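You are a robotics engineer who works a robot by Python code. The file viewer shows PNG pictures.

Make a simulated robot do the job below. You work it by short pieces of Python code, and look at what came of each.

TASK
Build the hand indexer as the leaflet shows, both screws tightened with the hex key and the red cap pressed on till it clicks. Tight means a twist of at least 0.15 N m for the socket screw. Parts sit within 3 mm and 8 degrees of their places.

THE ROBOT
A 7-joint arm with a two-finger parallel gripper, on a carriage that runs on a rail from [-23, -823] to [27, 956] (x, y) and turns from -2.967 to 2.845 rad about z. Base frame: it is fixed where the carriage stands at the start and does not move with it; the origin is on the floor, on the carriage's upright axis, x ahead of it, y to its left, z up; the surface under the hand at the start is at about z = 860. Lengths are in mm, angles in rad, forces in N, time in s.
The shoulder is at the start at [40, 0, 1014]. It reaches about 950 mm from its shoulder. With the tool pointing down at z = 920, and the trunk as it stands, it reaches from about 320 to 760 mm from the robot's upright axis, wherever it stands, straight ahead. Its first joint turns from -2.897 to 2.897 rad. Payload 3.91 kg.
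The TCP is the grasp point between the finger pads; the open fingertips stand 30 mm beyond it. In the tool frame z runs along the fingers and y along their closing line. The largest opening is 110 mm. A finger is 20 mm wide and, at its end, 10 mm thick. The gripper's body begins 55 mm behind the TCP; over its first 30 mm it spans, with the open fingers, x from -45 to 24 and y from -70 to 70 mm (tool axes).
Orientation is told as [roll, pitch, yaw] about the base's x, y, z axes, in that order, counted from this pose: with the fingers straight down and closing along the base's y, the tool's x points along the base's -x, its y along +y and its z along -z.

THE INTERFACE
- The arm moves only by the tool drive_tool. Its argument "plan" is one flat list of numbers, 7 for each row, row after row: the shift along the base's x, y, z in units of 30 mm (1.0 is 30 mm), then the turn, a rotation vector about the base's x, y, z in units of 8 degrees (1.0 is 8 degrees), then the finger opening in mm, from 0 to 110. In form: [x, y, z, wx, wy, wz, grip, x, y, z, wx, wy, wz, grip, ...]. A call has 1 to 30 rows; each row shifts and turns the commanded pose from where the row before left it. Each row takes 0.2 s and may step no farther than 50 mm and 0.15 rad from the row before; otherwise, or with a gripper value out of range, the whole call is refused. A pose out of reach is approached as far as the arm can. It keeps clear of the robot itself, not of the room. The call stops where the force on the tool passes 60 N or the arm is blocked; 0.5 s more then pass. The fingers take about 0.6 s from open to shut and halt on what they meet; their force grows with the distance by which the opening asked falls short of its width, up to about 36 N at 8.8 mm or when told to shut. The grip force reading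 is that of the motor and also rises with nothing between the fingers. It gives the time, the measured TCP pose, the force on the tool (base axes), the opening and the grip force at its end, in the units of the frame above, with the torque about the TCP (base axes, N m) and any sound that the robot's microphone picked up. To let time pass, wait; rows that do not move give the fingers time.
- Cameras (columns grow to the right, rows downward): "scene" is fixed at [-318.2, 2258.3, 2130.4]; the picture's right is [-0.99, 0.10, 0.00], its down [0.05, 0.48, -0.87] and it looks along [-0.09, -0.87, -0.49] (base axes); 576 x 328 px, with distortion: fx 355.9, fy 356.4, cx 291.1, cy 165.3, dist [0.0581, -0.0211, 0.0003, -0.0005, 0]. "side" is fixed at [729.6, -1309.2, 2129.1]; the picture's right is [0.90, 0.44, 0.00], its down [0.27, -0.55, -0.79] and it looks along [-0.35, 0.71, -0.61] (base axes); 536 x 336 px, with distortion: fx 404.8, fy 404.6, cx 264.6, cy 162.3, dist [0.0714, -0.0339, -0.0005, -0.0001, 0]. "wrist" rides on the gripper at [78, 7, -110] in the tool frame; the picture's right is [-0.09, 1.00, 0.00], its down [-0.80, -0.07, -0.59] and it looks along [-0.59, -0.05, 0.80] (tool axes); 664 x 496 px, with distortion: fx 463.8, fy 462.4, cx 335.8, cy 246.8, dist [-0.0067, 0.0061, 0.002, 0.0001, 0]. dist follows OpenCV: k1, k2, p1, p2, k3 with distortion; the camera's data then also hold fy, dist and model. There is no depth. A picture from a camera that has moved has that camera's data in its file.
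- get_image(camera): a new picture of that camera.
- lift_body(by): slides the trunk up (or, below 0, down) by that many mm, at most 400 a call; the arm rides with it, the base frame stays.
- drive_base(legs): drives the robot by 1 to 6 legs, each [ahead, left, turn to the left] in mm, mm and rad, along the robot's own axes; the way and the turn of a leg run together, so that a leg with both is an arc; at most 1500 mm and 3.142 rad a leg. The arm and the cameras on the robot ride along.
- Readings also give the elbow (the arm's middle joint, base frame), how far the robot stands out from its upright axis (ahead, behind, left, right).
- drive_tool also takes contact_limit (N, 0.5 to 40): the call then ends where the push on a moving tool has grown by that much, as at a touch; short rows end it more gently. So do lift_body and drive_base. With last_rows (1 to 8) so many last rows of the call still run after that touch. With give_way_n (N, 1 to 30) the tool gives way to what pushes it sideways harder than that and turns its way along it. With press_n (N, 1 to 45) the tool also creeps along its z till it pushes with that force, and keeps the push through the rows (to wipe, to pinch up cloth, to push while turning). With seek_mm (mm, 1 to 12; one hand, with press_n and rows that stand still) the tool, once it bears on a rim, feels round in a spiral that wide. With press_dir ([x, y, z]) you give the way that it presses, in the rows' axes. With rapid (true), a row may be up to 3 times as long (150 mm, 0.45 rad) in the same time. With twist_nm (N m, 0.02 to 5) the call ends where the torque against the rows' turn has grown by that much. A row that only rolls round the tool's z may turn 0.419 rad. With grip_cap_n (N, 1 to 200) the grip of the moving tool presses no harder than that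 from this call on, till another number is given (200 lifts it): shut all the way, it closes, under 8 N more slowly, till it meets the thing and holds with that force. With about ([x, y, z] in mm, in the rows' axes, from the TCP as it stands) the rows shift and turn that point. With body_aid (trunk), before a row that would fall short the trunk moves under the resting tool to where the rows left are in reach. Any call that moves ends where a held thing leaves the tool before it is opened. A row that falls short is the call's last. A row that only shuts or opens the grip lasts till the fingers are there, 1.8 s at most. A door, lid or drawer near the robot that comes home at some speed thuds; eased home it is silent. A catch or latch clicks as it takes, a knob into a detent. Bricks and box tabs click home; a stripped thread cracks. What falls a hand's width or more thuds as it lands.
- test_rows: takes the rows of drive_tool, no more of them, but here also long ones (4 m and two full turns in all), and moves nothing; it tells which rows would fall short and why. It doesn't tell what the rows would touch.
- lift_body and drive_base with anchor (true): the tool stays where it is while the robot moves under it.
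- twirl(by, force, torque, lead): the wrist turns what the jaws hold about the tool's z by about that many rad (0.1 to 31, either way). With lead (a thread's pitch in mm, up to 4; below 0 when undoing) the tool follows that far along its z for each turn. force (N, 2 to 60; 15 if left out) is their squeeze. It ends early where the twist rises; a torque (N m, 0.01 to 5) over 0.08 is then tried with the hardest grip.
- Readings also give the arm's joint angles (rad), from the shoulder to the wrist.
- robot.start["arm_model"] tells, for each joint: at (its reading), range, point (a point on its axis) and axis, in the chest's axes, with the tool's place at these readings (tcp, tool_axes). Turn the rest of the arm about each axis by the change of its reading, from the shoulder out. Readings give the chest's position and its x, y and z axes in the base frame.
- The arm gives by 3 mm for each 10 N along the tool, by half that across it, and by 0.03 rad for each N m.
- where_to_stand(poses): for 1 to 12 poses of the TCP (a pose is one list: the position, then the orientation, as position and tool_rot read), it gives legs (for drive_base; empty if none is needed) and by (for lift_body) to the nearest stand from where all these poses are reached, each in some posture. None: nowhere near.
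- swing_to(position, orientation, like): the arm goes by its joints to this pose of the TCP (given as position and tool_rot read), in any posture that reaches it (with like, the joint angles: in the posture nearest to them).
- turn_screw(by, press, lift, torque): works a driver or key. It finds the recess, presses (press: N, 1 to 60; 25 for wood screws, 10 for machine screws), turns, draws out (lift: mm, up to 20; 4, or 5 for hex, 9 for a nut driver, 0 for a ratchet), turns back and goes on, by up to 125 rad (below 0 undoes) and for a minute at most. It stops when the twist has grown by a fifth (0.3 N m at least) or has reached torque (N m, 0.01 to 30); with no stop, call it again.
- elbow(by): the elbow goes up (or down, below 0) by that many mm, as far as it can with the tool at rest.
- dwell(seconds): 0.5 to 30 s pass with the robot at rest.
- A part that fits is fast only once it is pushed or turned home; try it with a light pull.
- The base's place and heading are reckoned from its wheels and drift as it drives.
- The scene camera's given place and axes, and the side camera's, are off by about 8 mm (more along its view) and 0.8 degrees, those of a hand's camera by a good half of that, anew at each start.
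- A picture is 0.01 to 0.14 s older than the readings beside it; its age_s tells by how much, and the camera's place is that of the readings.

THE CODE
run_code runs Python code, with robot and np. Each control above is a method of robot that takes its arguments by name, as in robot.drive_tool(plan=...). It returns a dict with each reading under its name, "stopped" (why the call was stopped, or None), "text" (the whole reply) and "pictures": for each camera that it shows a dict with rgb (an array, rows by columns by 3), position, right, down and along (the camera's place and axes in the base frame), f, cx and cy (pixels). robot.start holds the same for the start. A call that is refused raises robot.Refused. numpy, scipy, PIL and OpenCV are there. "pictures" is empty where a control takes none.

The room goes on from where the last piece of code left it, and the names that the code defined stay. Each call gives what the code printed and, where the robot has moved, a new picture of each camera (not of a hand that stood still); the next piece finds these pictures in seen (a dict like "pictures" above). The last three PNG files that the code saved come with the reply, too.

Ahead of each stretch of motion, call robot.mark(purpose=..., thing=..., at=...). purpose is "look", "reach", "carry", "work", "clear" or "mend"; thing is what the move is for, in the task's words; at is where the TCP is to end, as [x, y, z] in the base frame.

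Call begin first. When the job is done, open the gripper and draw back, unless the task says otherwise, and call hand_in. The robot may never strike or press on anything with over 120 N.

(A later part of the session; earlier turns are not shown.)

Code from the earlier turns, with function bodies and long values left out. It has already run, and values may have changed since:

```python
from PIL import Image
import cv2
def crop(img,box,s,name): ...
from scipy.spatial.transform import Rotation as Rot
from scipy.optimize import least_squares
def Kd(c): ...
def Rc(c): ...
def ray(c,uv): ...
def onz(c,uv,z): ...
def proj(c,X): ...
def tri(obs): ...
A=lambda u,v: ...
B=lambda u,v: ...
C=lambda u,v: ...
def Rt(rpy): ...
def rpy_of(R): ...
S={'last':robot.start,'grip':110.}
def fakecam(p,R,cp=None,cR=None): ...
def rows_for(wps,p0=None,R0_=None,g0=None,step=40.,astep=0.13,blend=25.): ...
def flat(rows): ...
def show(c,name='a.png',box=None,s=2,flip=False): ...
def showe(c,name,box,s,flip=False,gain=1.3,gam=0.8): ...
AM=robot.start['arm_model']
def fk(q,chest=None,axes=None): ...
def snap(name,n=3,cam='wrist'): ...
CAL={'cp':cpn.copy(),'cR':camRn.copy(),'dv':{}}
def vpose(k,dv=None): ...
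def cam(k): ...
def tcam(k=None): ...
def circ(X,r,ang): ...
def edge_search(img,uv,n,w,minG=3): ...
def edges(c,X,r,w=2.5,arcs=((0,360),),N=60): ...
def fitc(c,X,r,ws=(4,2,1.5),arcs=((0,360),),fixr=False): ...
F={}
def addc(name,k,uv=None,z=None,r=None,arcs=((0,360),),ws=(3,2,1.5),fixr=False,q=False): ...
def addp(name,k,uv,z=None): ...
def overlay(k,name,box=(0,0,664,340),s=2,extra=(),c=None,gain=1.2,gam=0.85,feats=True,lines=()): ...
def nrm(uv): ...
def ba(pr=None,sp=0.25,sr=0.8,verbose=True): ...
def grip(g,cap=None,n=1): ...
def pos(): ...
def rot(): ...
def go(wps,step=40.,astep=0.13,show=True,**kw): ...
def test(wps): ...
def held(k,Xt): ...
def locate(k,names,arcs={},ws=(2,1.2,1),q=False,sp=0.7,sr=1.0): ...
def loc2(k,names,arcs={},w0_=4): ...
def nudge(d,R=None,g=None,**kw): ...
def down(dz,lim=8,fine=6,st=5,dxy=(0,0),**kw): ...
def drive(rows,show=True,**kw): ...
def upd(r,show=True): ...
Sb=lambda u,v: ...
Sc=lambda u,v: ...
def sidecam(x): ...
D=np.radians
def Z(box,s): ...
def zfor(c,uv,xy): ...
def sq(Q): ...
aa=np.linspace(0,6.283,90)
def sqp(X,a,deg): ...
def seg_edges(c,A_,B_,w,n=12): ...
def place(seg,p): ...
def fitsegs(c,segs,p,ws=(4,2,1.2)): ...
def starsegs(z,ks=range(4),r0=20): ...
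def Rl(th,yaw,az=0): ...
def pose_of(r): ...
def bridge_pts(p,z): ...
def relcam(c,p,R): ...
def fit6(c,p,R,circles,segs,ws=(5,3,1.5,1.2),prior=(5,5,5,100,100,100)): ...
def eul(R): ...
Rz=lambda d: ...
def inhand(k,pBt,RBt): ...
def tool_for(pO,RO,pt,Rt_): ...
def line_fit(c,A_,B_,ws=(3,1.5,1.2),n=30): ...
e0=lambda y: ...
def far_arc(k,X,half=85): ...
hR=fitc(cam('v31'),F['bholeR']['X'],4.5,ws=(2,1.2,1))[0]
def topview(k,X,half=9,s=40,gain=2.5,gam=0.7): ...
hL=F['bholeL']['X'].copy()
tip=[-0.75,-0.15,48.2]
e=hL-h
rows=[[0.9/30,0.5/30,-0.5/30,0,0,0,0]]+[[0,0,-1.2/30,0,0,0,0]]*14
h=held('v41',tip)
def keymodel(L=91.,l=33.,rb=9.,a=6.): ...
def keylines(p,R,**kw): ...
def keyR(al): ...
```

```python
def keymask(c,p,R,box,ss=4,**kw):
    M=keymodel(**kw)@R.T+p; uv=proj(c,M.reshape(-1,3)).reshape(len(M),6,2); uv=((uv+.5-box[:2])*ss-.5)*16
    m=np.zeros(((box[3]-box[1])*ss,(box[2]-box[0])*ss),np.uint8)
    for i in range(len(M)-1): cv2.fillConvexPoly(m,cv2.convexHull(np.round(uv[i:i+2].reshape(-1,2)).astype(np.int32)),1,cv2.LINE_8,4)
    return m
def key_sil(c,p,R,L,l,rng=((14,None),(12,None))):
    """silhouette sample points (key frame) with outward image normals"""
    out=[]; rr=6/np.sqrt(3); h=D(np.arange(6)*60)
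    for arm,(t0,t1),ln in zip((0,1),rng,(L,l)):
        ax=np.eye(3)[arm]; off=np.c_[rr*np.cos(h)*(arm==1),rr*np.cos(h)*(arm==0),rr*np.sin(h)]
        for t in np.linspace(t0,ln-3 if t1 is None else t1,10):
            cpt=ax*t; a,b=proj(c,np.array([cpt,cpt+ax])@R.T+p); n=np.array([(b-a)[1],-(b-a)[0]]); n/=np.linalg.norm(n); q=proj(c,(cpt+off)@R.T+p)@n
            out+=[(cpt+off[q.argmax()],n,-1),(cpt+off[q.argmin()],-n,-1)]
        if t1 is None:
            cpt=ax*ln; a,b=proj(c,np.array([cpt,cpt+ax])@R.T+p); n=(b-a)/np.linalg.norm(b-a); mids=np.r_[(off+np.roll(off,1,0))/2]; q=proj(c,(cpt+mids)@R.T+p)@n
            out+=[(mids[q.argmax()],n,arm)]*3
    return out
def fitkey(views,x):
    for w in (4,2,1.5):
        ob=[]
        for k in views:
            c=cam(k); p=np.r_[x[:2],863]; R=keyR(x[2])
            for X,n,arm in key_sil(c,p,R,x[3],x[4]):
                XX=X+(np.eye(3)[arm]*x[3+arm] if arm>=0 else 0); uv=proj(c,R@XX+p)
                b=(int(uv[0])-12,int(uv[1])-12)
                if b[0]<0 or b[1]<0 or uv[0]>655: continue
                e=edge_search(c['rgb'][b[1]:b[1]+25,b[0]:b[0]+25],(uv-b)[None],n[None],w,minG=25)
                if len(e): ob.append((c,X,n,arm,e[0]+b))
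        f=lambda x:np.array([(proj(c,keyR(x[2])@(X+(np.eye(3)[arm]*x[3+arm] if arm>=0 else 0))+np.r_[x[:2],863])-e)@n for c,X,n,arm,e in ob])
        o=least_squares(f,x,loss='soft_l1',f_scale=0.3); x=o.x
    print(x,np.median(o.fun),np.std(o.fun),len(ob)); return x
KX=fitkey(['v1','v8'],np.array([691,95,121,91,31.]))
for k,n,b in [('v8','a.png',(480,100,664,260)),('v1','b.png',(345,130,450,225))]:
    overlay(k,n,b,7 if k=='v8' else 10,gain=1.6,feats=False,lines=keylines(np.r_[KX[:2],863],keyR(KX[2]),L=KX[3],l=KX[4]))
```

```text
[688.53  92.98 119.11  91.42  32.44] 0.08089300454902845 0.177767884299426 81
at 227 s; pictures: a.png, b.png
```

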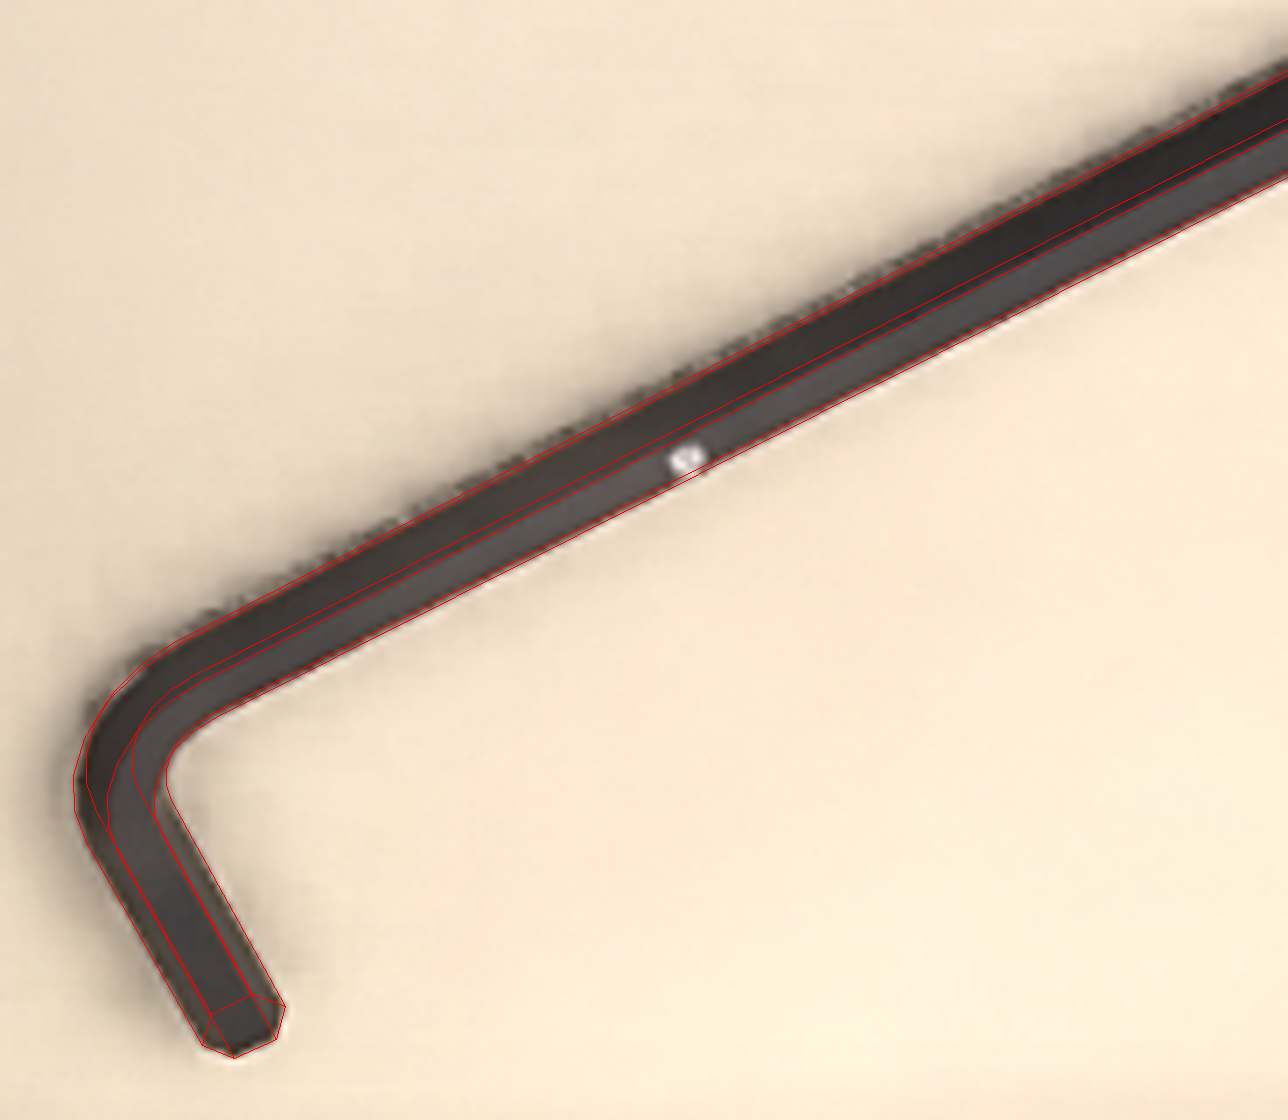

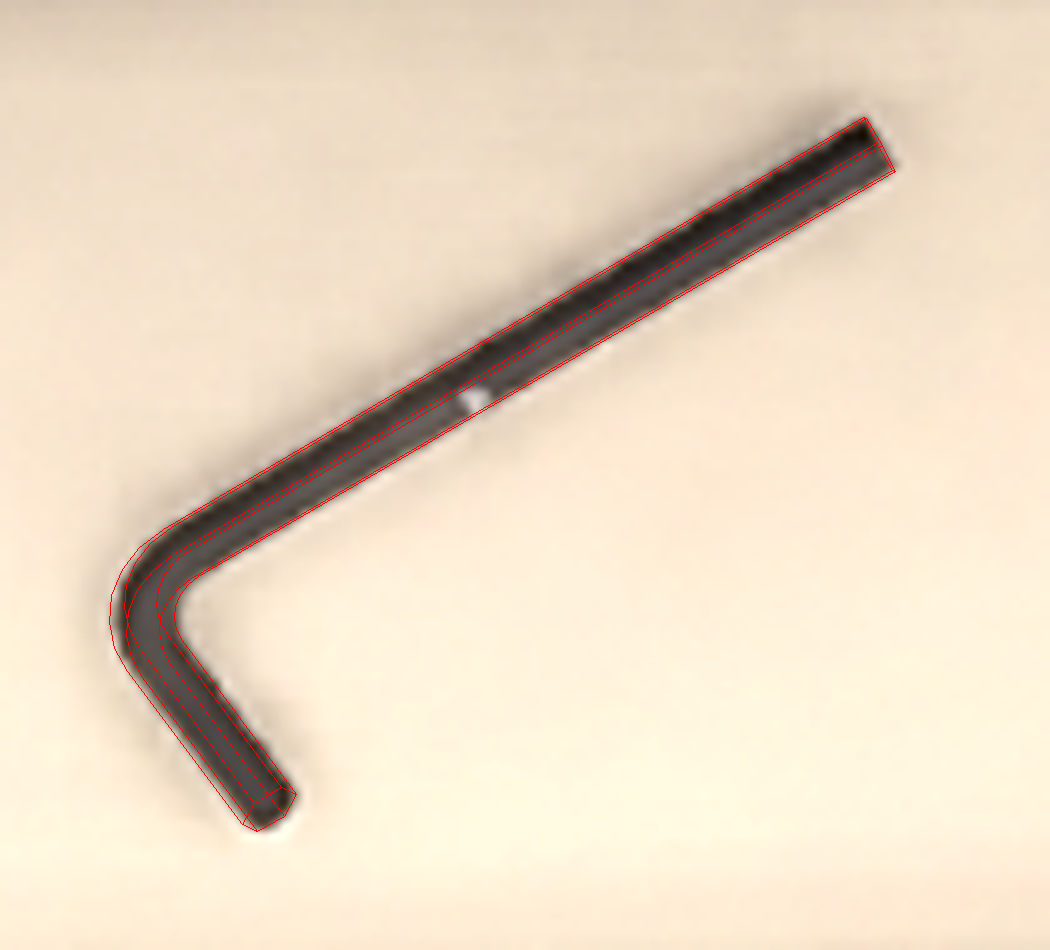

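```python
K0=np.r_[KX[:2],863.]; KL,Kl=91.4,32.4
def key_in_tool(opt,d=30.,zt=27.3):
    s=1 if opt=='A' else -1
    return np.array([-s*d,0,zt]),np.diag([s,s,1.])
def keyup(al): u=np.array([np.cos(D(al)),np.sin(D(al)),0]); s=np.array([0,0,-1.]); return np.c_[u,s,np.cross(u,s)]
AL=np.r_[F['holeL']['X'][:2],939.4]; AR=np.r_[F['holeR']['X'][:2],939.4]
CH=np.array([-0.15,-0.1,1095.4]); RG=np.array(AM['range'])
def chain(q):
    T=np.eye(4); pts=[];axs=[]
    for i in range(7):
        a=np.array(AM['axis'][i]);a/=np.linalg.norm(a);p=np.array(AM['point'][i]);pts.append(T[:3,:3]@p+T[:3,3]+CH);axs.append(T[:3,:3]@a)
        R=Rot.from_rotvec(a*(q[i]-AM['at'][i])).as_matrix();M=np.eye(4);M[:3,:3]=R;M[:3,3]=p-R@p;T=T@M
    return np.array(pts),np.array(axs),T[:3,:3]@np.array(AM['tcp'])+T[:3,3]+CH,T[:3,:3]@np.array(AM['tool_axes']).T
def simrows(rows,q,every=3):
    q=np.array(q,float); _,_,p,R=chain(q)
    for j,w in enumerate(rows):
        for s in range(4):
            p=p+30*np.array(w[:3])/4; R=Rot.from_rotvec(D(8)*np.array(w[3:6])/4).as_matrix()@R
            for it in range(4):
                P_,A_,pc,Rc_=chain(q); J=np.r_[np.cross(A_,pc-P_).T/300,A_.T]; e=np.r_[(p-pc)/300,Rot.from_matrix(R@Rc_.T).as_rotvec()]
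                q=np.clip(q+J.T@np.linalg.solve(J@J.T+1e-4*np.eye(6),e),RG[:,0],RG[:,1])
        if j%every==every-1 or j==len(rows)-1: print(j,q,'wrist',P_[5].round(),'tcp',pc.round(),'err',round(np.linalg.norm(e),3))
    return q
for opt in 'AB':
    kt,kR=key_in_tool(opt); pg,Rg=tool_for(K0,keyR(KX[2]),kt,kR)
    W=lambda A_,al,h:tool_for(A_+[0,0,Kl+h],keyup(al),kt,kR)
    wp=[(S['cp']+[0,0,30],None,None),(pg+[0,0,80],Rg,None),(pg,Rg,None),(pg+[0,0,140],Rg,None),(*W(AL,240,110),None),(*W(AL,240,-4),None),(*W(AL,200,-4),None),(*W(AL,200,90),None),(*W(AR,240,90),None),(*W(AR,240,-4),None),(*W(AR,200,-4),None)]
    print(opt); test(wp); simrows(rows_for(wp,S['cp'],S['cR']),S['last']['joint angles'],4)
```

```text
A
would fall short: row 16, 17 (row 16: joint 4 at its end (1 is at the shoulder); short by 28.0 mm and 0.07 rad; another posture of the arm reaches the last pose; with body_aid the robot looks for a place from which the rows are in reach)
3 [-0.38  0.67 -0.14  1.53  0.12  0.95  0.7 ] wrist [ 595.  164. 1191.] tcp [595. 165. 986.] err 0.0
7 [-0.35  0.82 -0.25  1.29  0.21  1.05  1.02] wrist [ 658.  127. 1179.] tcp [658. 127. 974.] err 0.0
11 [-0.33  0.93 -0.26  1.24  0.25  1.    1.1 ] wrist [ 673.  118. 1131.] tcp [674. 118. 926.] err 0.0
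15 [-0.39  0.79 -0.31  1.19  0.13  1.2   1.1 ] wrist [ 664.  141. 1238.] tcp [ 665.  121. 1034.] err 0.0
19 [-0.63  0.75 -0.42  1.33 -0.21  1.16  1.03] wrist [ 611.  227. 1227.] tcp [ 630.  134. 1045.] err 0.0
23 [-0.88  0.72 -0.52  1.55 -0.58  1.09  1.03] wrist [ 536.  289. 1192.] tcp [ 596.  147. 1056.] err 0.0
27 [-1.13  0.71 -0.64  1.8  -0.98  1.02  1.09] wrist [ 451.  315. 1144.] tcp [ 561.  160. 1067.] err 0.0
31 [-1.34  0.71 -0.74  2.06 -1.41  1.01  1.2 ] wrist [ 368.  302. 1100.] tcp [ 526.  173. 1077.] err 0.0
35 [-1.37  0.91 -0.7   2.16 -1.62  1.02  1.43] wrist [ 331.  282. 1007.] tcp [ 509.  180. 1007.] err 0.0
39 [-1.25  1.04 -0.57  1.86 -1.16  1.21  1.11] wrist [377. 351. 969.] tcp [509. 194. 969.] err 0.0
43 [-1.15  1.05 -0.53  1.58 -0.89  1.51  0.86] wrist [ 440.  400. 1000.] tcp [ 510.  207. 1000.] err 0.0
47 [-1.22  0.8  -0.64  1.98 -1.18  1.28  1.  ] wrist [ 394.  305. 1063.] tcp [ 501.  130. 1063.] err 0.0
51 [-1.12  0.69 -0.86  2.54 -2.14  1.09  1.75] wrist [ 316.   95. 1063.] tcp [ 482.  -25. 1063.] err 0.0
55 [-0.86  1.02 -0.68  2.54 -2.33  1.3   2.16] wrist [300.  39. 969.] tcp [478. -64. 969.] err 0.0
59 [-0.93  0.96 -0.6   2.3  -1.61  1.09  1.61] wrist [366. 126. 969.] tcp [479. -45. 969.] err 0.0
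62 [-0.89  0.96 -0.55  2.15 -1.3   1.17  1.35] wrist [409. 157. 969.] tcp [479. -36. 969.] err 0.0
B
would fall short: row 18, 19 (row 18: joint 4 at its end (1 is at the shoulder); short by 28.0 mm and 0.07 rad; another posture of the arm reaches the last pose; with body_aid the robot looks for a place from which the rows are in reach)
3 [-0.31  0.61  0.02  1.61 -0.01  0.92  0.11] wrist [ 570.  179. 1196.] tcp [569. 180. 991.] err 0.0
7 [-0.19  0.68  0.13  1.52 -0.1   0.96 -0.36] wrist [ 598.  163. 1191.] tcp [597. 164. 986.] err 0.0
11 [-0.09  0.75  0.24  1.42 -0.19  1.   -0.84] wrist [ 626.  147. 1186.] tcp [625. 147. 981.] err 0.0
15 [-0.    0.83  0.35  1.31 -0.29  1.06 -1.32] wrist [ 653.  131. 1180.] tcp [653. 131. 975.] err 0.0
19 [ 0.04  0.94  0.41  1.24 -0.38  1.03 -1.67] wrist [ 674.  118. 1136.] tcp [674. 118. 931.] err 0.0
23 [ 0.05  0.86  0.43  1.2  -0.36  1.15 -1.69] wrist [ 674.  118. 1201.] tcp [674. 118. 996.] err 0.0
27 [-0.09  0.77  0.37  1.25 -0.56  1.28 -1.77] wrist [ 641.  186. 1236.] tcp [ 648.  128. 1040.] err 0.0
31 [-0.26  0.7   0.3   1.43 -0.87  1.33 -1.83] wrist [ 576.  262. 1212.] tcp [ 613.  141. 1050.] err 0.0
35 [-0.42  0.64  0.24  1.67 -1.19  1.38 -1.87] wrist [ 494.  307. 1168.] tcp [ 578.  154. 1061.] err 0.0
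39 [-0.55  0.6   0.19  1.93 -1.52  1.45 -1.9 ] wrist [ 409.  313. 1120.] tcp [ 543.  167. 1072.] err 0.0
43 [-0.65  0.55  0.14  2.19 -1.86  1.53 -1.98] wrist [ 331.  282. 1083.] tcp [ 509.  180. 1083.] err 0.0
47 [-0.67  0.88  0.14  2.04 -1.76  1.64 -1.81] wrist [344. 307. 969.] tcp [509. 184. 969.] err 0.0
51 [-0.67  1.01  0.18  1.66 -1.37  1.83 -2.  ] wrist [418. 386. 969.] tcp [510. 203. 969.] err 0.0
55 [-0.66  0.86  0.18  1.61 -1.31  1.94 -2.17] wrist [ 440.  400. 1063.] tcp [ 510.  207. 1063.] err 0.0
59 [-0.48  0.56  0.11  2.29 -1.76  1.58 -1.86] wrist [ 352.  203. 1063.] tcp [ 492.   53. 1063.] err 0.0
63 [-0.24  0.58 -0.09  2.57 -2.46  1.57 -1.51] wrist [ 313.   41. 1033.] tcp [ 491.  -61. 1039.] err 0.061
67 [-0.26  0.81  0.03  2.44 -2.1   1.64 -1.49] wrist [329.  86. 969.] tcp [478. -54. 969.] err 0.0
71 [-0.29  0.85  0.13  2.17 -1.6   1.66 -1.7 ] wrist [402. 153. 969.] tcp [479. -37. 969.] err 0.0
72 [-0.28  0.85  0.13  2.14 -1.56  1.67 -1.72] wrist [409. 157. 969.] tcp [479. -36. 969.] err 0.0
at 227 s; pictures: scene, wrist, side
```

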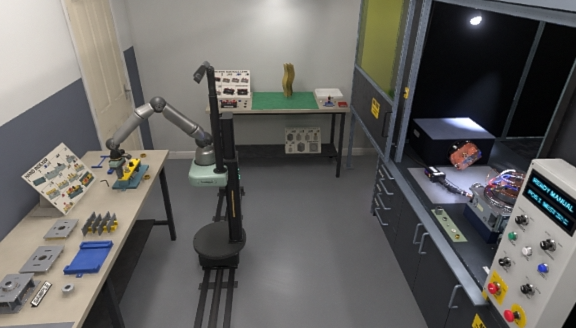

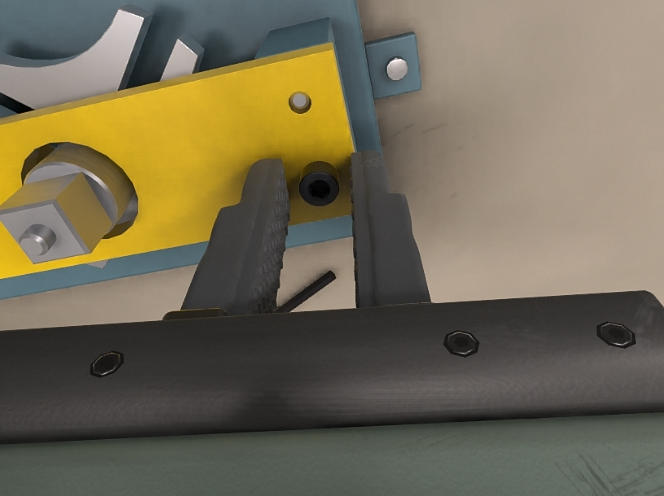

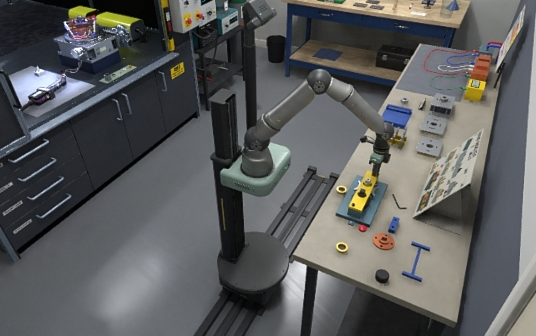

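```python
kt,kR=key_in_tool('A'); pg,Rg=tool_for(K0,keyR(KX[2]),kt,kR)
W=lambda A_,al,h:tool_for(A_+[0,0,Kl+h],keyup(al),kt,kR)
wp=[(S['cp']+[0,0,30],None,None),(pg+[0,0,80],Rg,None),(pg,Rg,None),(pg+[0,0,140],Rg,None),(*W(AL,240,60),None),(*W(AL,240,-4),None),(*W(AL,210,-4),None),(*W(AL,210,80),None),(*W(np.array([590,70,939.4]),258,85),None),(*W(AR,300,75),None),(*W(AR,300,-4),None),(*W(AR,285,-4),None),(*W(AR,275,-4),None),(*W(AR,268,-4),None)]
test(wp); print(len(rows_for(wp,S['cp'],S['cR'],step=200,astep=0.6)))
robot.mark(purpose='clear',thing='socket screw',at=[548,194,995])
r=go([(S['cp']+[0,0,30],Rt([0,0,D(-14)]),24)],step=30); snap('v43',10)
robot.mark(purpose='reach',thing='hex key',at=list(pg))
r=go([(pg+[-20,12,95],Rt([0,0,D(-56)]),24),(pg+[0,0,55],Rg,24),(pg+[0,0,10],Rg,24)],step=35)
snap('v44',5); overlay('v44','a.png',(200,0,480,320),4,gain=1.6,lines=keylines(K0,keyR(KX[2]),L=KL,l=Kl))
loc2('v43',['boltL','bdowL','stud'],w0_=3)
Image.fromarray(np.hstack([topview('v42',AL),topview('v43',AL)])).save('b.png')
```

```text
would fall short: row 16, 17, 18, 19, 20 (row 16: joint 5 at its end (1 is at the shoulder); short by 50.0 mm and 0.262 rad; another posture of the arm reaches the last pose; with body_aid the robot looks for a place from which the rows are in reach)
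21
t 227.7 p [547.02 191.51 994.21] rpy(mrad) [   2.    3. -241.] F [-0.3, 0.6, -0.6] T [-0.04, -0.03, 0.01] gap 24.0 gf 0.1 stop None {}
t 230.5 p [673.8  117.   900.31] rpy(mrad) [    1.    -0. -1059.] F [0.0, -0.6, 0.1] T [0.02, 0.0, 0.01] gap 24.0 gf 0.1 stop None {}
v43 dv [-0.1   0.83 -0.46  0.47  0.39  0.5 ] cost 7.3
at 231 s; pictures: scene, wrist, side, a.png, b.png
```

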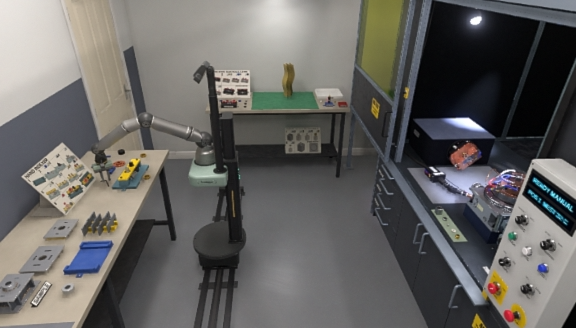

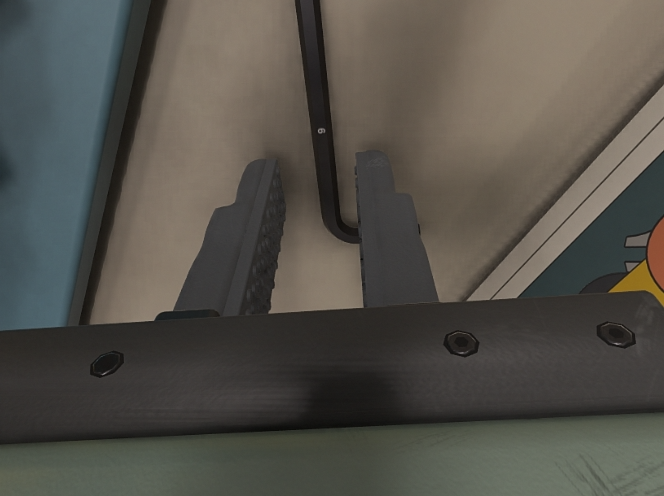

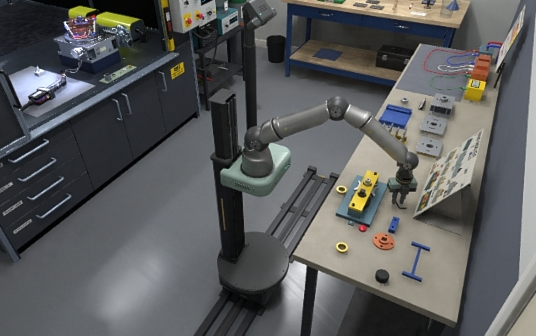

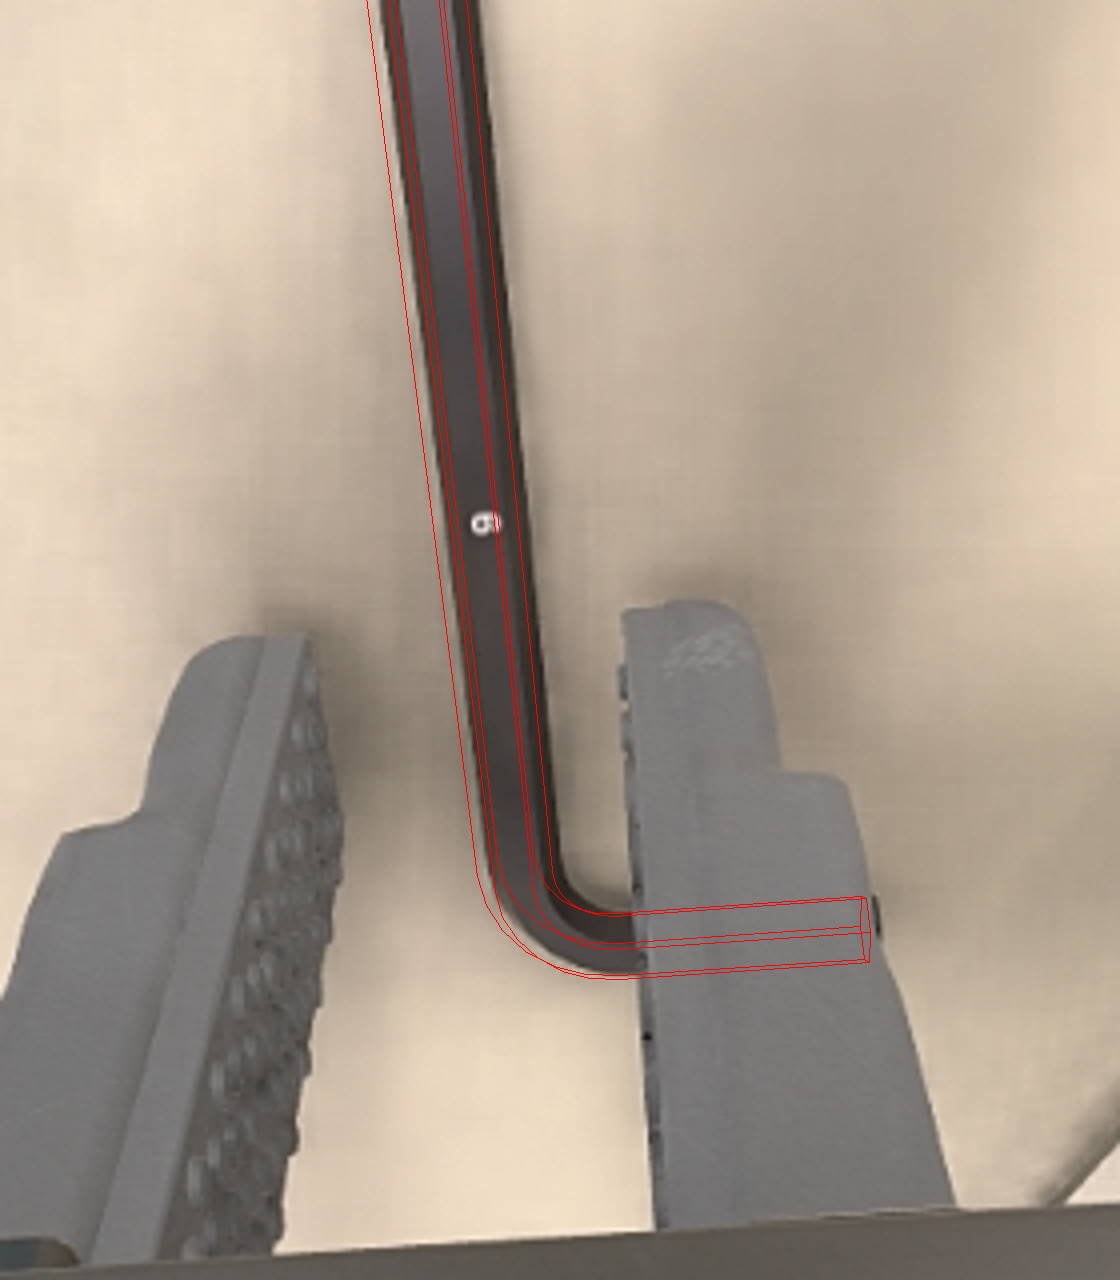

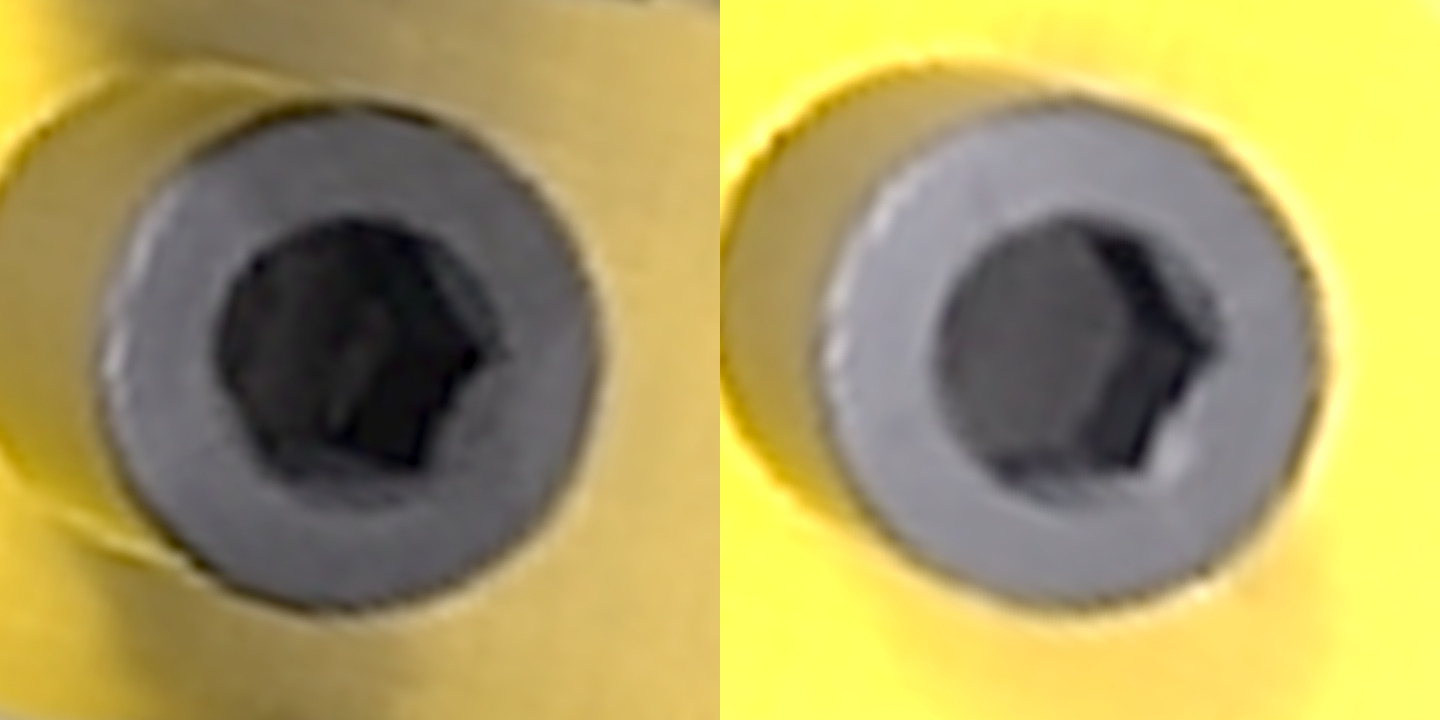

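```python
pre=[(pg,Rg,None),(pg+[0,0,110],Rg,None),(*W(AL,240,60),None),(*W(AL,240,-4),None),(*W(AL,220,-4),None)]
wp=pre+[(*W(AL,220,35),None),(*W(AR+[3,25,0],225,35),None),(*W(AR,238,15),None),(*W(AR,238,-4),None),(*W(AR,210,-4),None),(*W(AR,210,70),None),(pg+[0,0,130],Rg,None),(pg,Rg,None)]
test(wp); print(len(rows_for(wp,S['cp'],S['cR'],step=200,astep=0.6)))
q=simrows(rows_for(wp,S['cp'],S['cR']),S['last']['joint angles'],4)
```

```text
every row is in reach
21
3 [-0.33  0.83 -0.27  1.2   0.22  1.14  1.11] wrist [ 673.  117. 1207.] tcp [ 674.  117. 1002.] err 0.0
7 [-0.57  0.8  -0.39  1.33 -0.12  1.11  1.06] wrist [ 626.  205. 1198.] tcp [ 639.  130. 1008.] err 0.0
11 [-0.83  0.78 -0.51  1.52 -0.47  1.04  1.05] wrist [ 556.  275. 1164.] tcp [ 604.  143. 1015.] err 0.0
15 [-1.09  0.8  -0.64  1.75 -0.84  0.96  1.11] wrist [ 473.  311. 1114.] tcp [ 570.  156. 1022.] err 0.0
19 [-1.34  0.86 -0.77  2.   -1.25  0.9   1.24] wrist [ 388.  307. 1064.] tcp [ 535.  169. 1028.] err 0.0
23 [-1.46  1.   -0.81  2.16 -1.58  0.91  1.45] wrist [ 331.  280. 1002.] tcp [ 509.  178. 1001.] err 0.0
27 [-1.33  1.07 -0.66  1.87 -1.1   1.14  1.08] wrist [375. 349. 970.] tcp [507. 192. 969.] err 0.0
31 [-1.34  0.97 -0.81  2.21 -1.39  0.95  1.34] wrist [ 354.  232. 1009.] tcp [ 493.   81. 1008.] err 0.0
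35 [-1.16  1.05 -0.9   2.5  -2.11  0.95  2.05] wrist [318.  81. 999.] tcp [478. -47. 998.] err 0.0
39 [-1.13  1.12 -0.84  2.42 -1.88  0.89  1.94] wrist [335.  93. 970.] tcp [477. -54. 969.] err 0.0
43 [-1.19  0.89 -0.92  2.32 -1.47  0.91  1.37] wrist [ 374.  133. 1044.] tcp [ 477.  -44. 1043.] err 0.0
47 [-1.01  0.76 -0.77  1.99 -0.95  0.98  1.06] wrist [ 470.  181. 1102.] tcp [ 523.   -6. 1038.] err 0.0
51 [-0.79  0.74 -0.62  1.66 -0.53  1.1   0.94] wrist [ 557.  190. 1162.] tcp [ 570.   32. 1033.] err 0.0
55 [-0.58  0.77 -0.49  1.38 -0.16  1.2   0.95] wrist [ 624.  168. 1208.] tcp [ 616.   69. 1028.] err 0.0
59 [-0.41  0.81 -0.37  1.2   0.18  1.2   1.06] wrist [ 666.  127. 1227.] tcp [ 662.  107. 1023.] err 0.0
63 [-0.36  0.94 -0.31  1.25  0.3   1.    1.06] wrist [ 673.  117. 1129.] tcp [674. 117. 924.] err 0.0
65 [-0.35  0.98 -0.3   1.25  0.31  0.95  1.06] wrist [ 673.  117. 1097.] tcp [674. 117. 892.] err 0.0
at 231 s; pictures: scene, wrist, side
```

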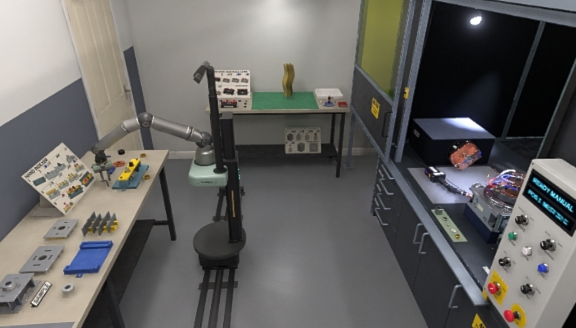

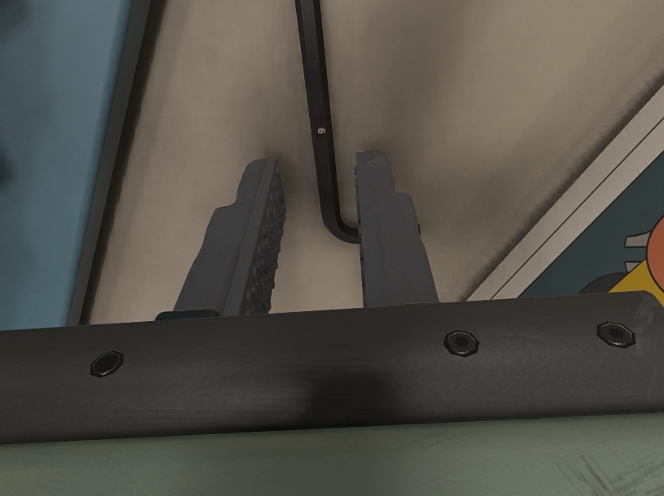

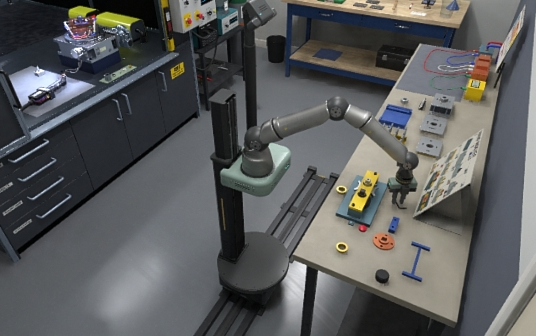

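```python
Rk=keyR(KX[2]); d=2.0*Rk[:,1]+1.5*Rk[:,0]
rows=[[d[0]/30,d[1]/30,-4/30,0,0,0,18],[0,0,-3/30,0,0,0,18]]+[[0,0,-0.8/30,0,0,0,18]]*8
r=drive(rows,contact_limit=3); print(S['cp'])
snap('v45',3)
r=grip(0,200,1)
snap('v46',6)
overlay('v46','a.png',(200,0,480,320),4,c=tcam('v46'),gain=1.6,lines=keylines(kt,kR,L=KL,l=Kl))
```

```text
t 232.9 p [674.85 120.34 889.98] rpy(mrad) [   -1.     0. -1058.] F [-0.4, -0.2, 0.6] T [0.0, 0.01, -0.02] gap 18.0 gf 0.3 stop stopped in row 10: the force on the tool changed by as much as was asked; the commanded pose now lies on the row's line, as far along as the tool got {}
[674.96 121.47 889.98]
t 233.5 p [674.85 120.34 889.98] rpy(mrad) [   -1.     0. -1058.] F [0.0, 0.2, 0.6] T [0.03, -0.01, -0.03] gap 5.9 gf 35.5 stop None {'mean force': [-0.21, -0.23, 0.09]}
at 234 s; pictures: scene, wrist, side, a.png
```

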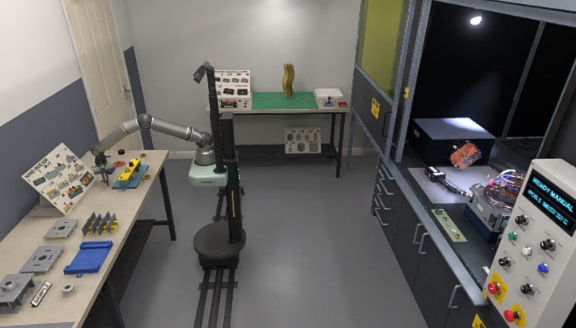

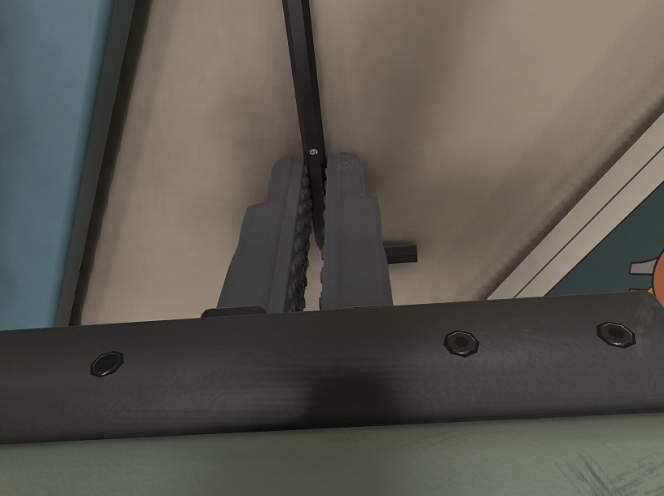

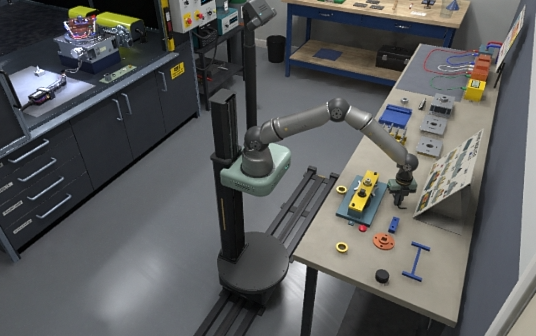

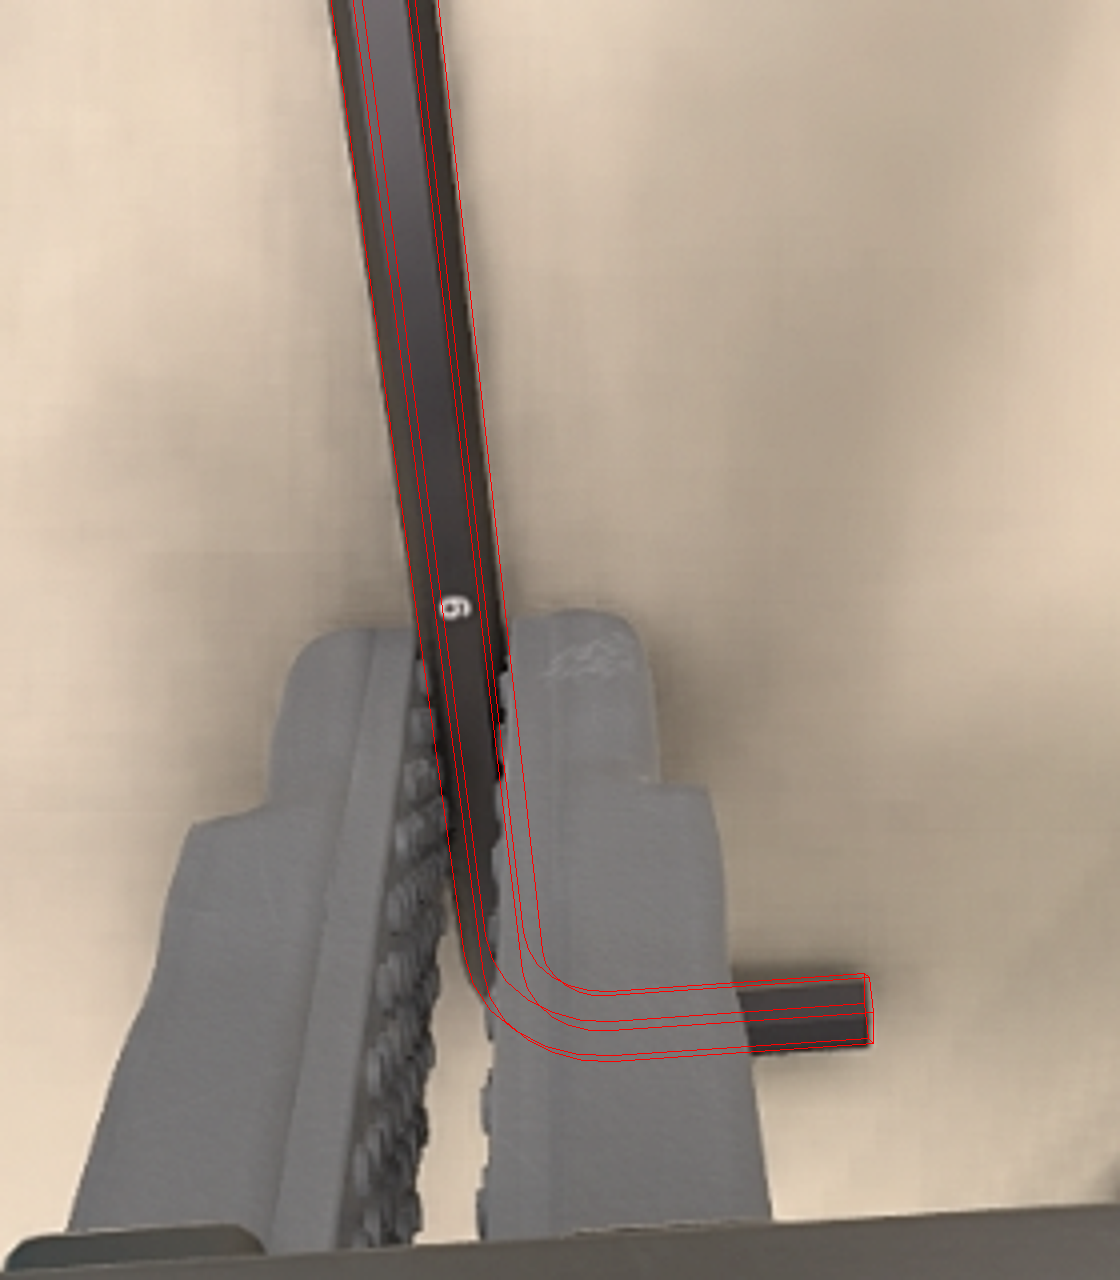

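```python
kt=np.array([-30.3,-0.15,27.0]); Kl=32.2; PK=(S['cp'].copy(),S['cR'].copy())
def boxpts(x,y,z,n=8): return np.array(np.meshgrid(np.linspace(*x,n),np.linspace(*y,n),np.linspace(*z,n))).reshape(3,-1).T
HAND={'fingers':np.r_[boxpts((-11,11),(-14,14),(0,30),4),boxpts((-13,13),(-28,28),(-55,0),5)],'body':boxpts((-45,24),(-70,70),(-85,-55)),'back':boxpts((-80,50),(-70,70),(-260,-85),10),'cam':boxpts((45,110),(-35,60),(-150,-85),6)}
OBS={'table':((400,1000),(-330,1500),(800,860)),'plate':((452,612),(-78,220),(860,880)),'mech':((482,584),(-35,162),(880,905)),'bridge':((499,566),(-65,208),(880,932)),'shaftL':((518,548),(96,127),(930,964)),'shaftR':((516,546),(16,47),(930,957)),'ring':((404,452),(66,114),(860,876)),'other':((420,640),(520,700),(860,960))}
def clearance(rows):
    p,R=S['cp'].copy(),S['cR'].copy(); best={}
    for j,w in enumerate(rows):
        p=p+30*np.array(w[:3]); R=Rot.from_rotvec(D(8)*np.array(w[3:6])).as_matrix()@R
        for hn,Hp in HAND.items():
            X=Hp@R.T+p
            for on,b in OBS.items():
                b=np.array(b); d=np.linalg.norm(np.maximum(0,np.maximum(b[:,0]-X,X-b[:,1])),axis=1).min()
                if d<best.get((hn,on),(1e9,))[0]: best[hn,on]=(round(d),j)
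            m=(X[:,1]>40)&(X[:,1]<490)
            if m.any():
                d=((755+(X[m,2]-860)*0.55-X[m,0])*0.87).min()
                if d<best.get((hn,'leaf'),(1e9,))[0]: best[hn,'leaf']=(round(d),j)
    print({k:v for k,v in best.items() if v[0]<40})
wp=[(S['cp']+[0,0,15],None,0),(S['cp']+[-5,2,115],Rg,0),(*W(AL,240.5,60),0),(*W(AL,240.5,14),0)]
clearance(rows_for(wp+[(*W(AL,240.5,-5),0),(*W(AL,205,-5),0)],S['cp'],S['cR'])[0:])
```

```text
{('fingers', 'table'): (15, 0), ('fingers', 'mech'): (34, 25), ('fingers', 'bridge'): (6, 25), ('fingers', 'shaftL'): (29, 25), ('body', 'table'): (36, 25), ('body', 'plate'): (16, 25), ('body', 'bridge'): (33, 25), ('back', 'table'): (36, 25), ('back', 'plate'): (23, 25)}
at 234 s; pictures: none, as the robot has not moved
```

```python
robot.mark(purpose='carry',thing='hex key',at=list(W(AL,240.5,-4)[0]))
r=go(wp,step=35,astep=0.13); print(r['joint angles'],S['cp'],1000*Rot.from_matrix(rot()@S['cR'].T).as_rotvec())
snap('v47',6)
def box_lines(ctr,hd,dx,dy,z0,z1):
    q=np.array([[-dx,-dy],[dx,-dy],[dx,dy],[-dx,dy],[-dx,-dy]],float); out=[]
    dens=lambda a,b:np.linspace(a,b,12)
    for z in (z0,z1):
        for i in range(4): out.append(place(dens(np.r_[q[i],z],np.r_[q[i+1],z]),[ctr[0],ctr[1],hd]))
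    for i in range(4): out.append(place(dens(np.r_[q[i],z0],np.r_[q[i],z1]),[ctr[0],ctr[1],hd]))
    return out
def vis(c,lines): return [l[((l-c['position'])@c['along']>30)&(np.abs(proj(c,l)-[332,248]).max(1)<700)] for l in lines if (((l-c['position'])@c['along']>30)&(np.abs(proj(c,l)-[332,248]).max(1)<700)).sum()>1]
bc=(hL+hR)[:2]/2; print(bc)
def keyview(k,A_,name='a.png',box=(0,0,664,340),s=2,gain=1.5):
    p_,R_=vpose(k)
    overlay(k,name,box,s,gain=gain,lines=keylines(p_+R_@kt,R_@kR,L=KL,l=Kl)+vis(cam(k),box_lines(bc,-1.72,28,135,921.4,931.4)),extra=[circ(A_,6.5,aa[::3]),circ(A_,3.5,aa[::5]),circ(A_-[0,0,8],6.5,aa[::3]),circ(F['stud']['X'],3,aa[::6]),circ(F['bdowL']['X'],3.5,aa[::6])])
    print('tip',held(k,kt+kR@[0,Kl,0]),'screw',A_)
keyview('v47',AL); keyview('v47',AL,'b.png',(370,150,560,310),7)
```

```text
t 239.1 p [508.05 178.49 985.1 ] rpy(mrad) [-1572.    -0.  1059.] F [0.2, 0.5, 0.1] T [0.0, -0.01, 0.0] gap 5.9 gf 35.9 stop None {}
[-1.449, 1.035, -0.785, 2.157, -1.588, 0.915, 1.492] [509.12 180.01 985.45] [-0.45 -1.04  2.74]
[532.31  71.67]
tip [546.47 191.66 953.08] screw [547.54 193.09 939.4 ]
tip [546.47 191.66 953.08] screw [547.54 193.09 939.4 ]
at 239 s; pictures: scene, wrist, side, a.png, b.png
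```

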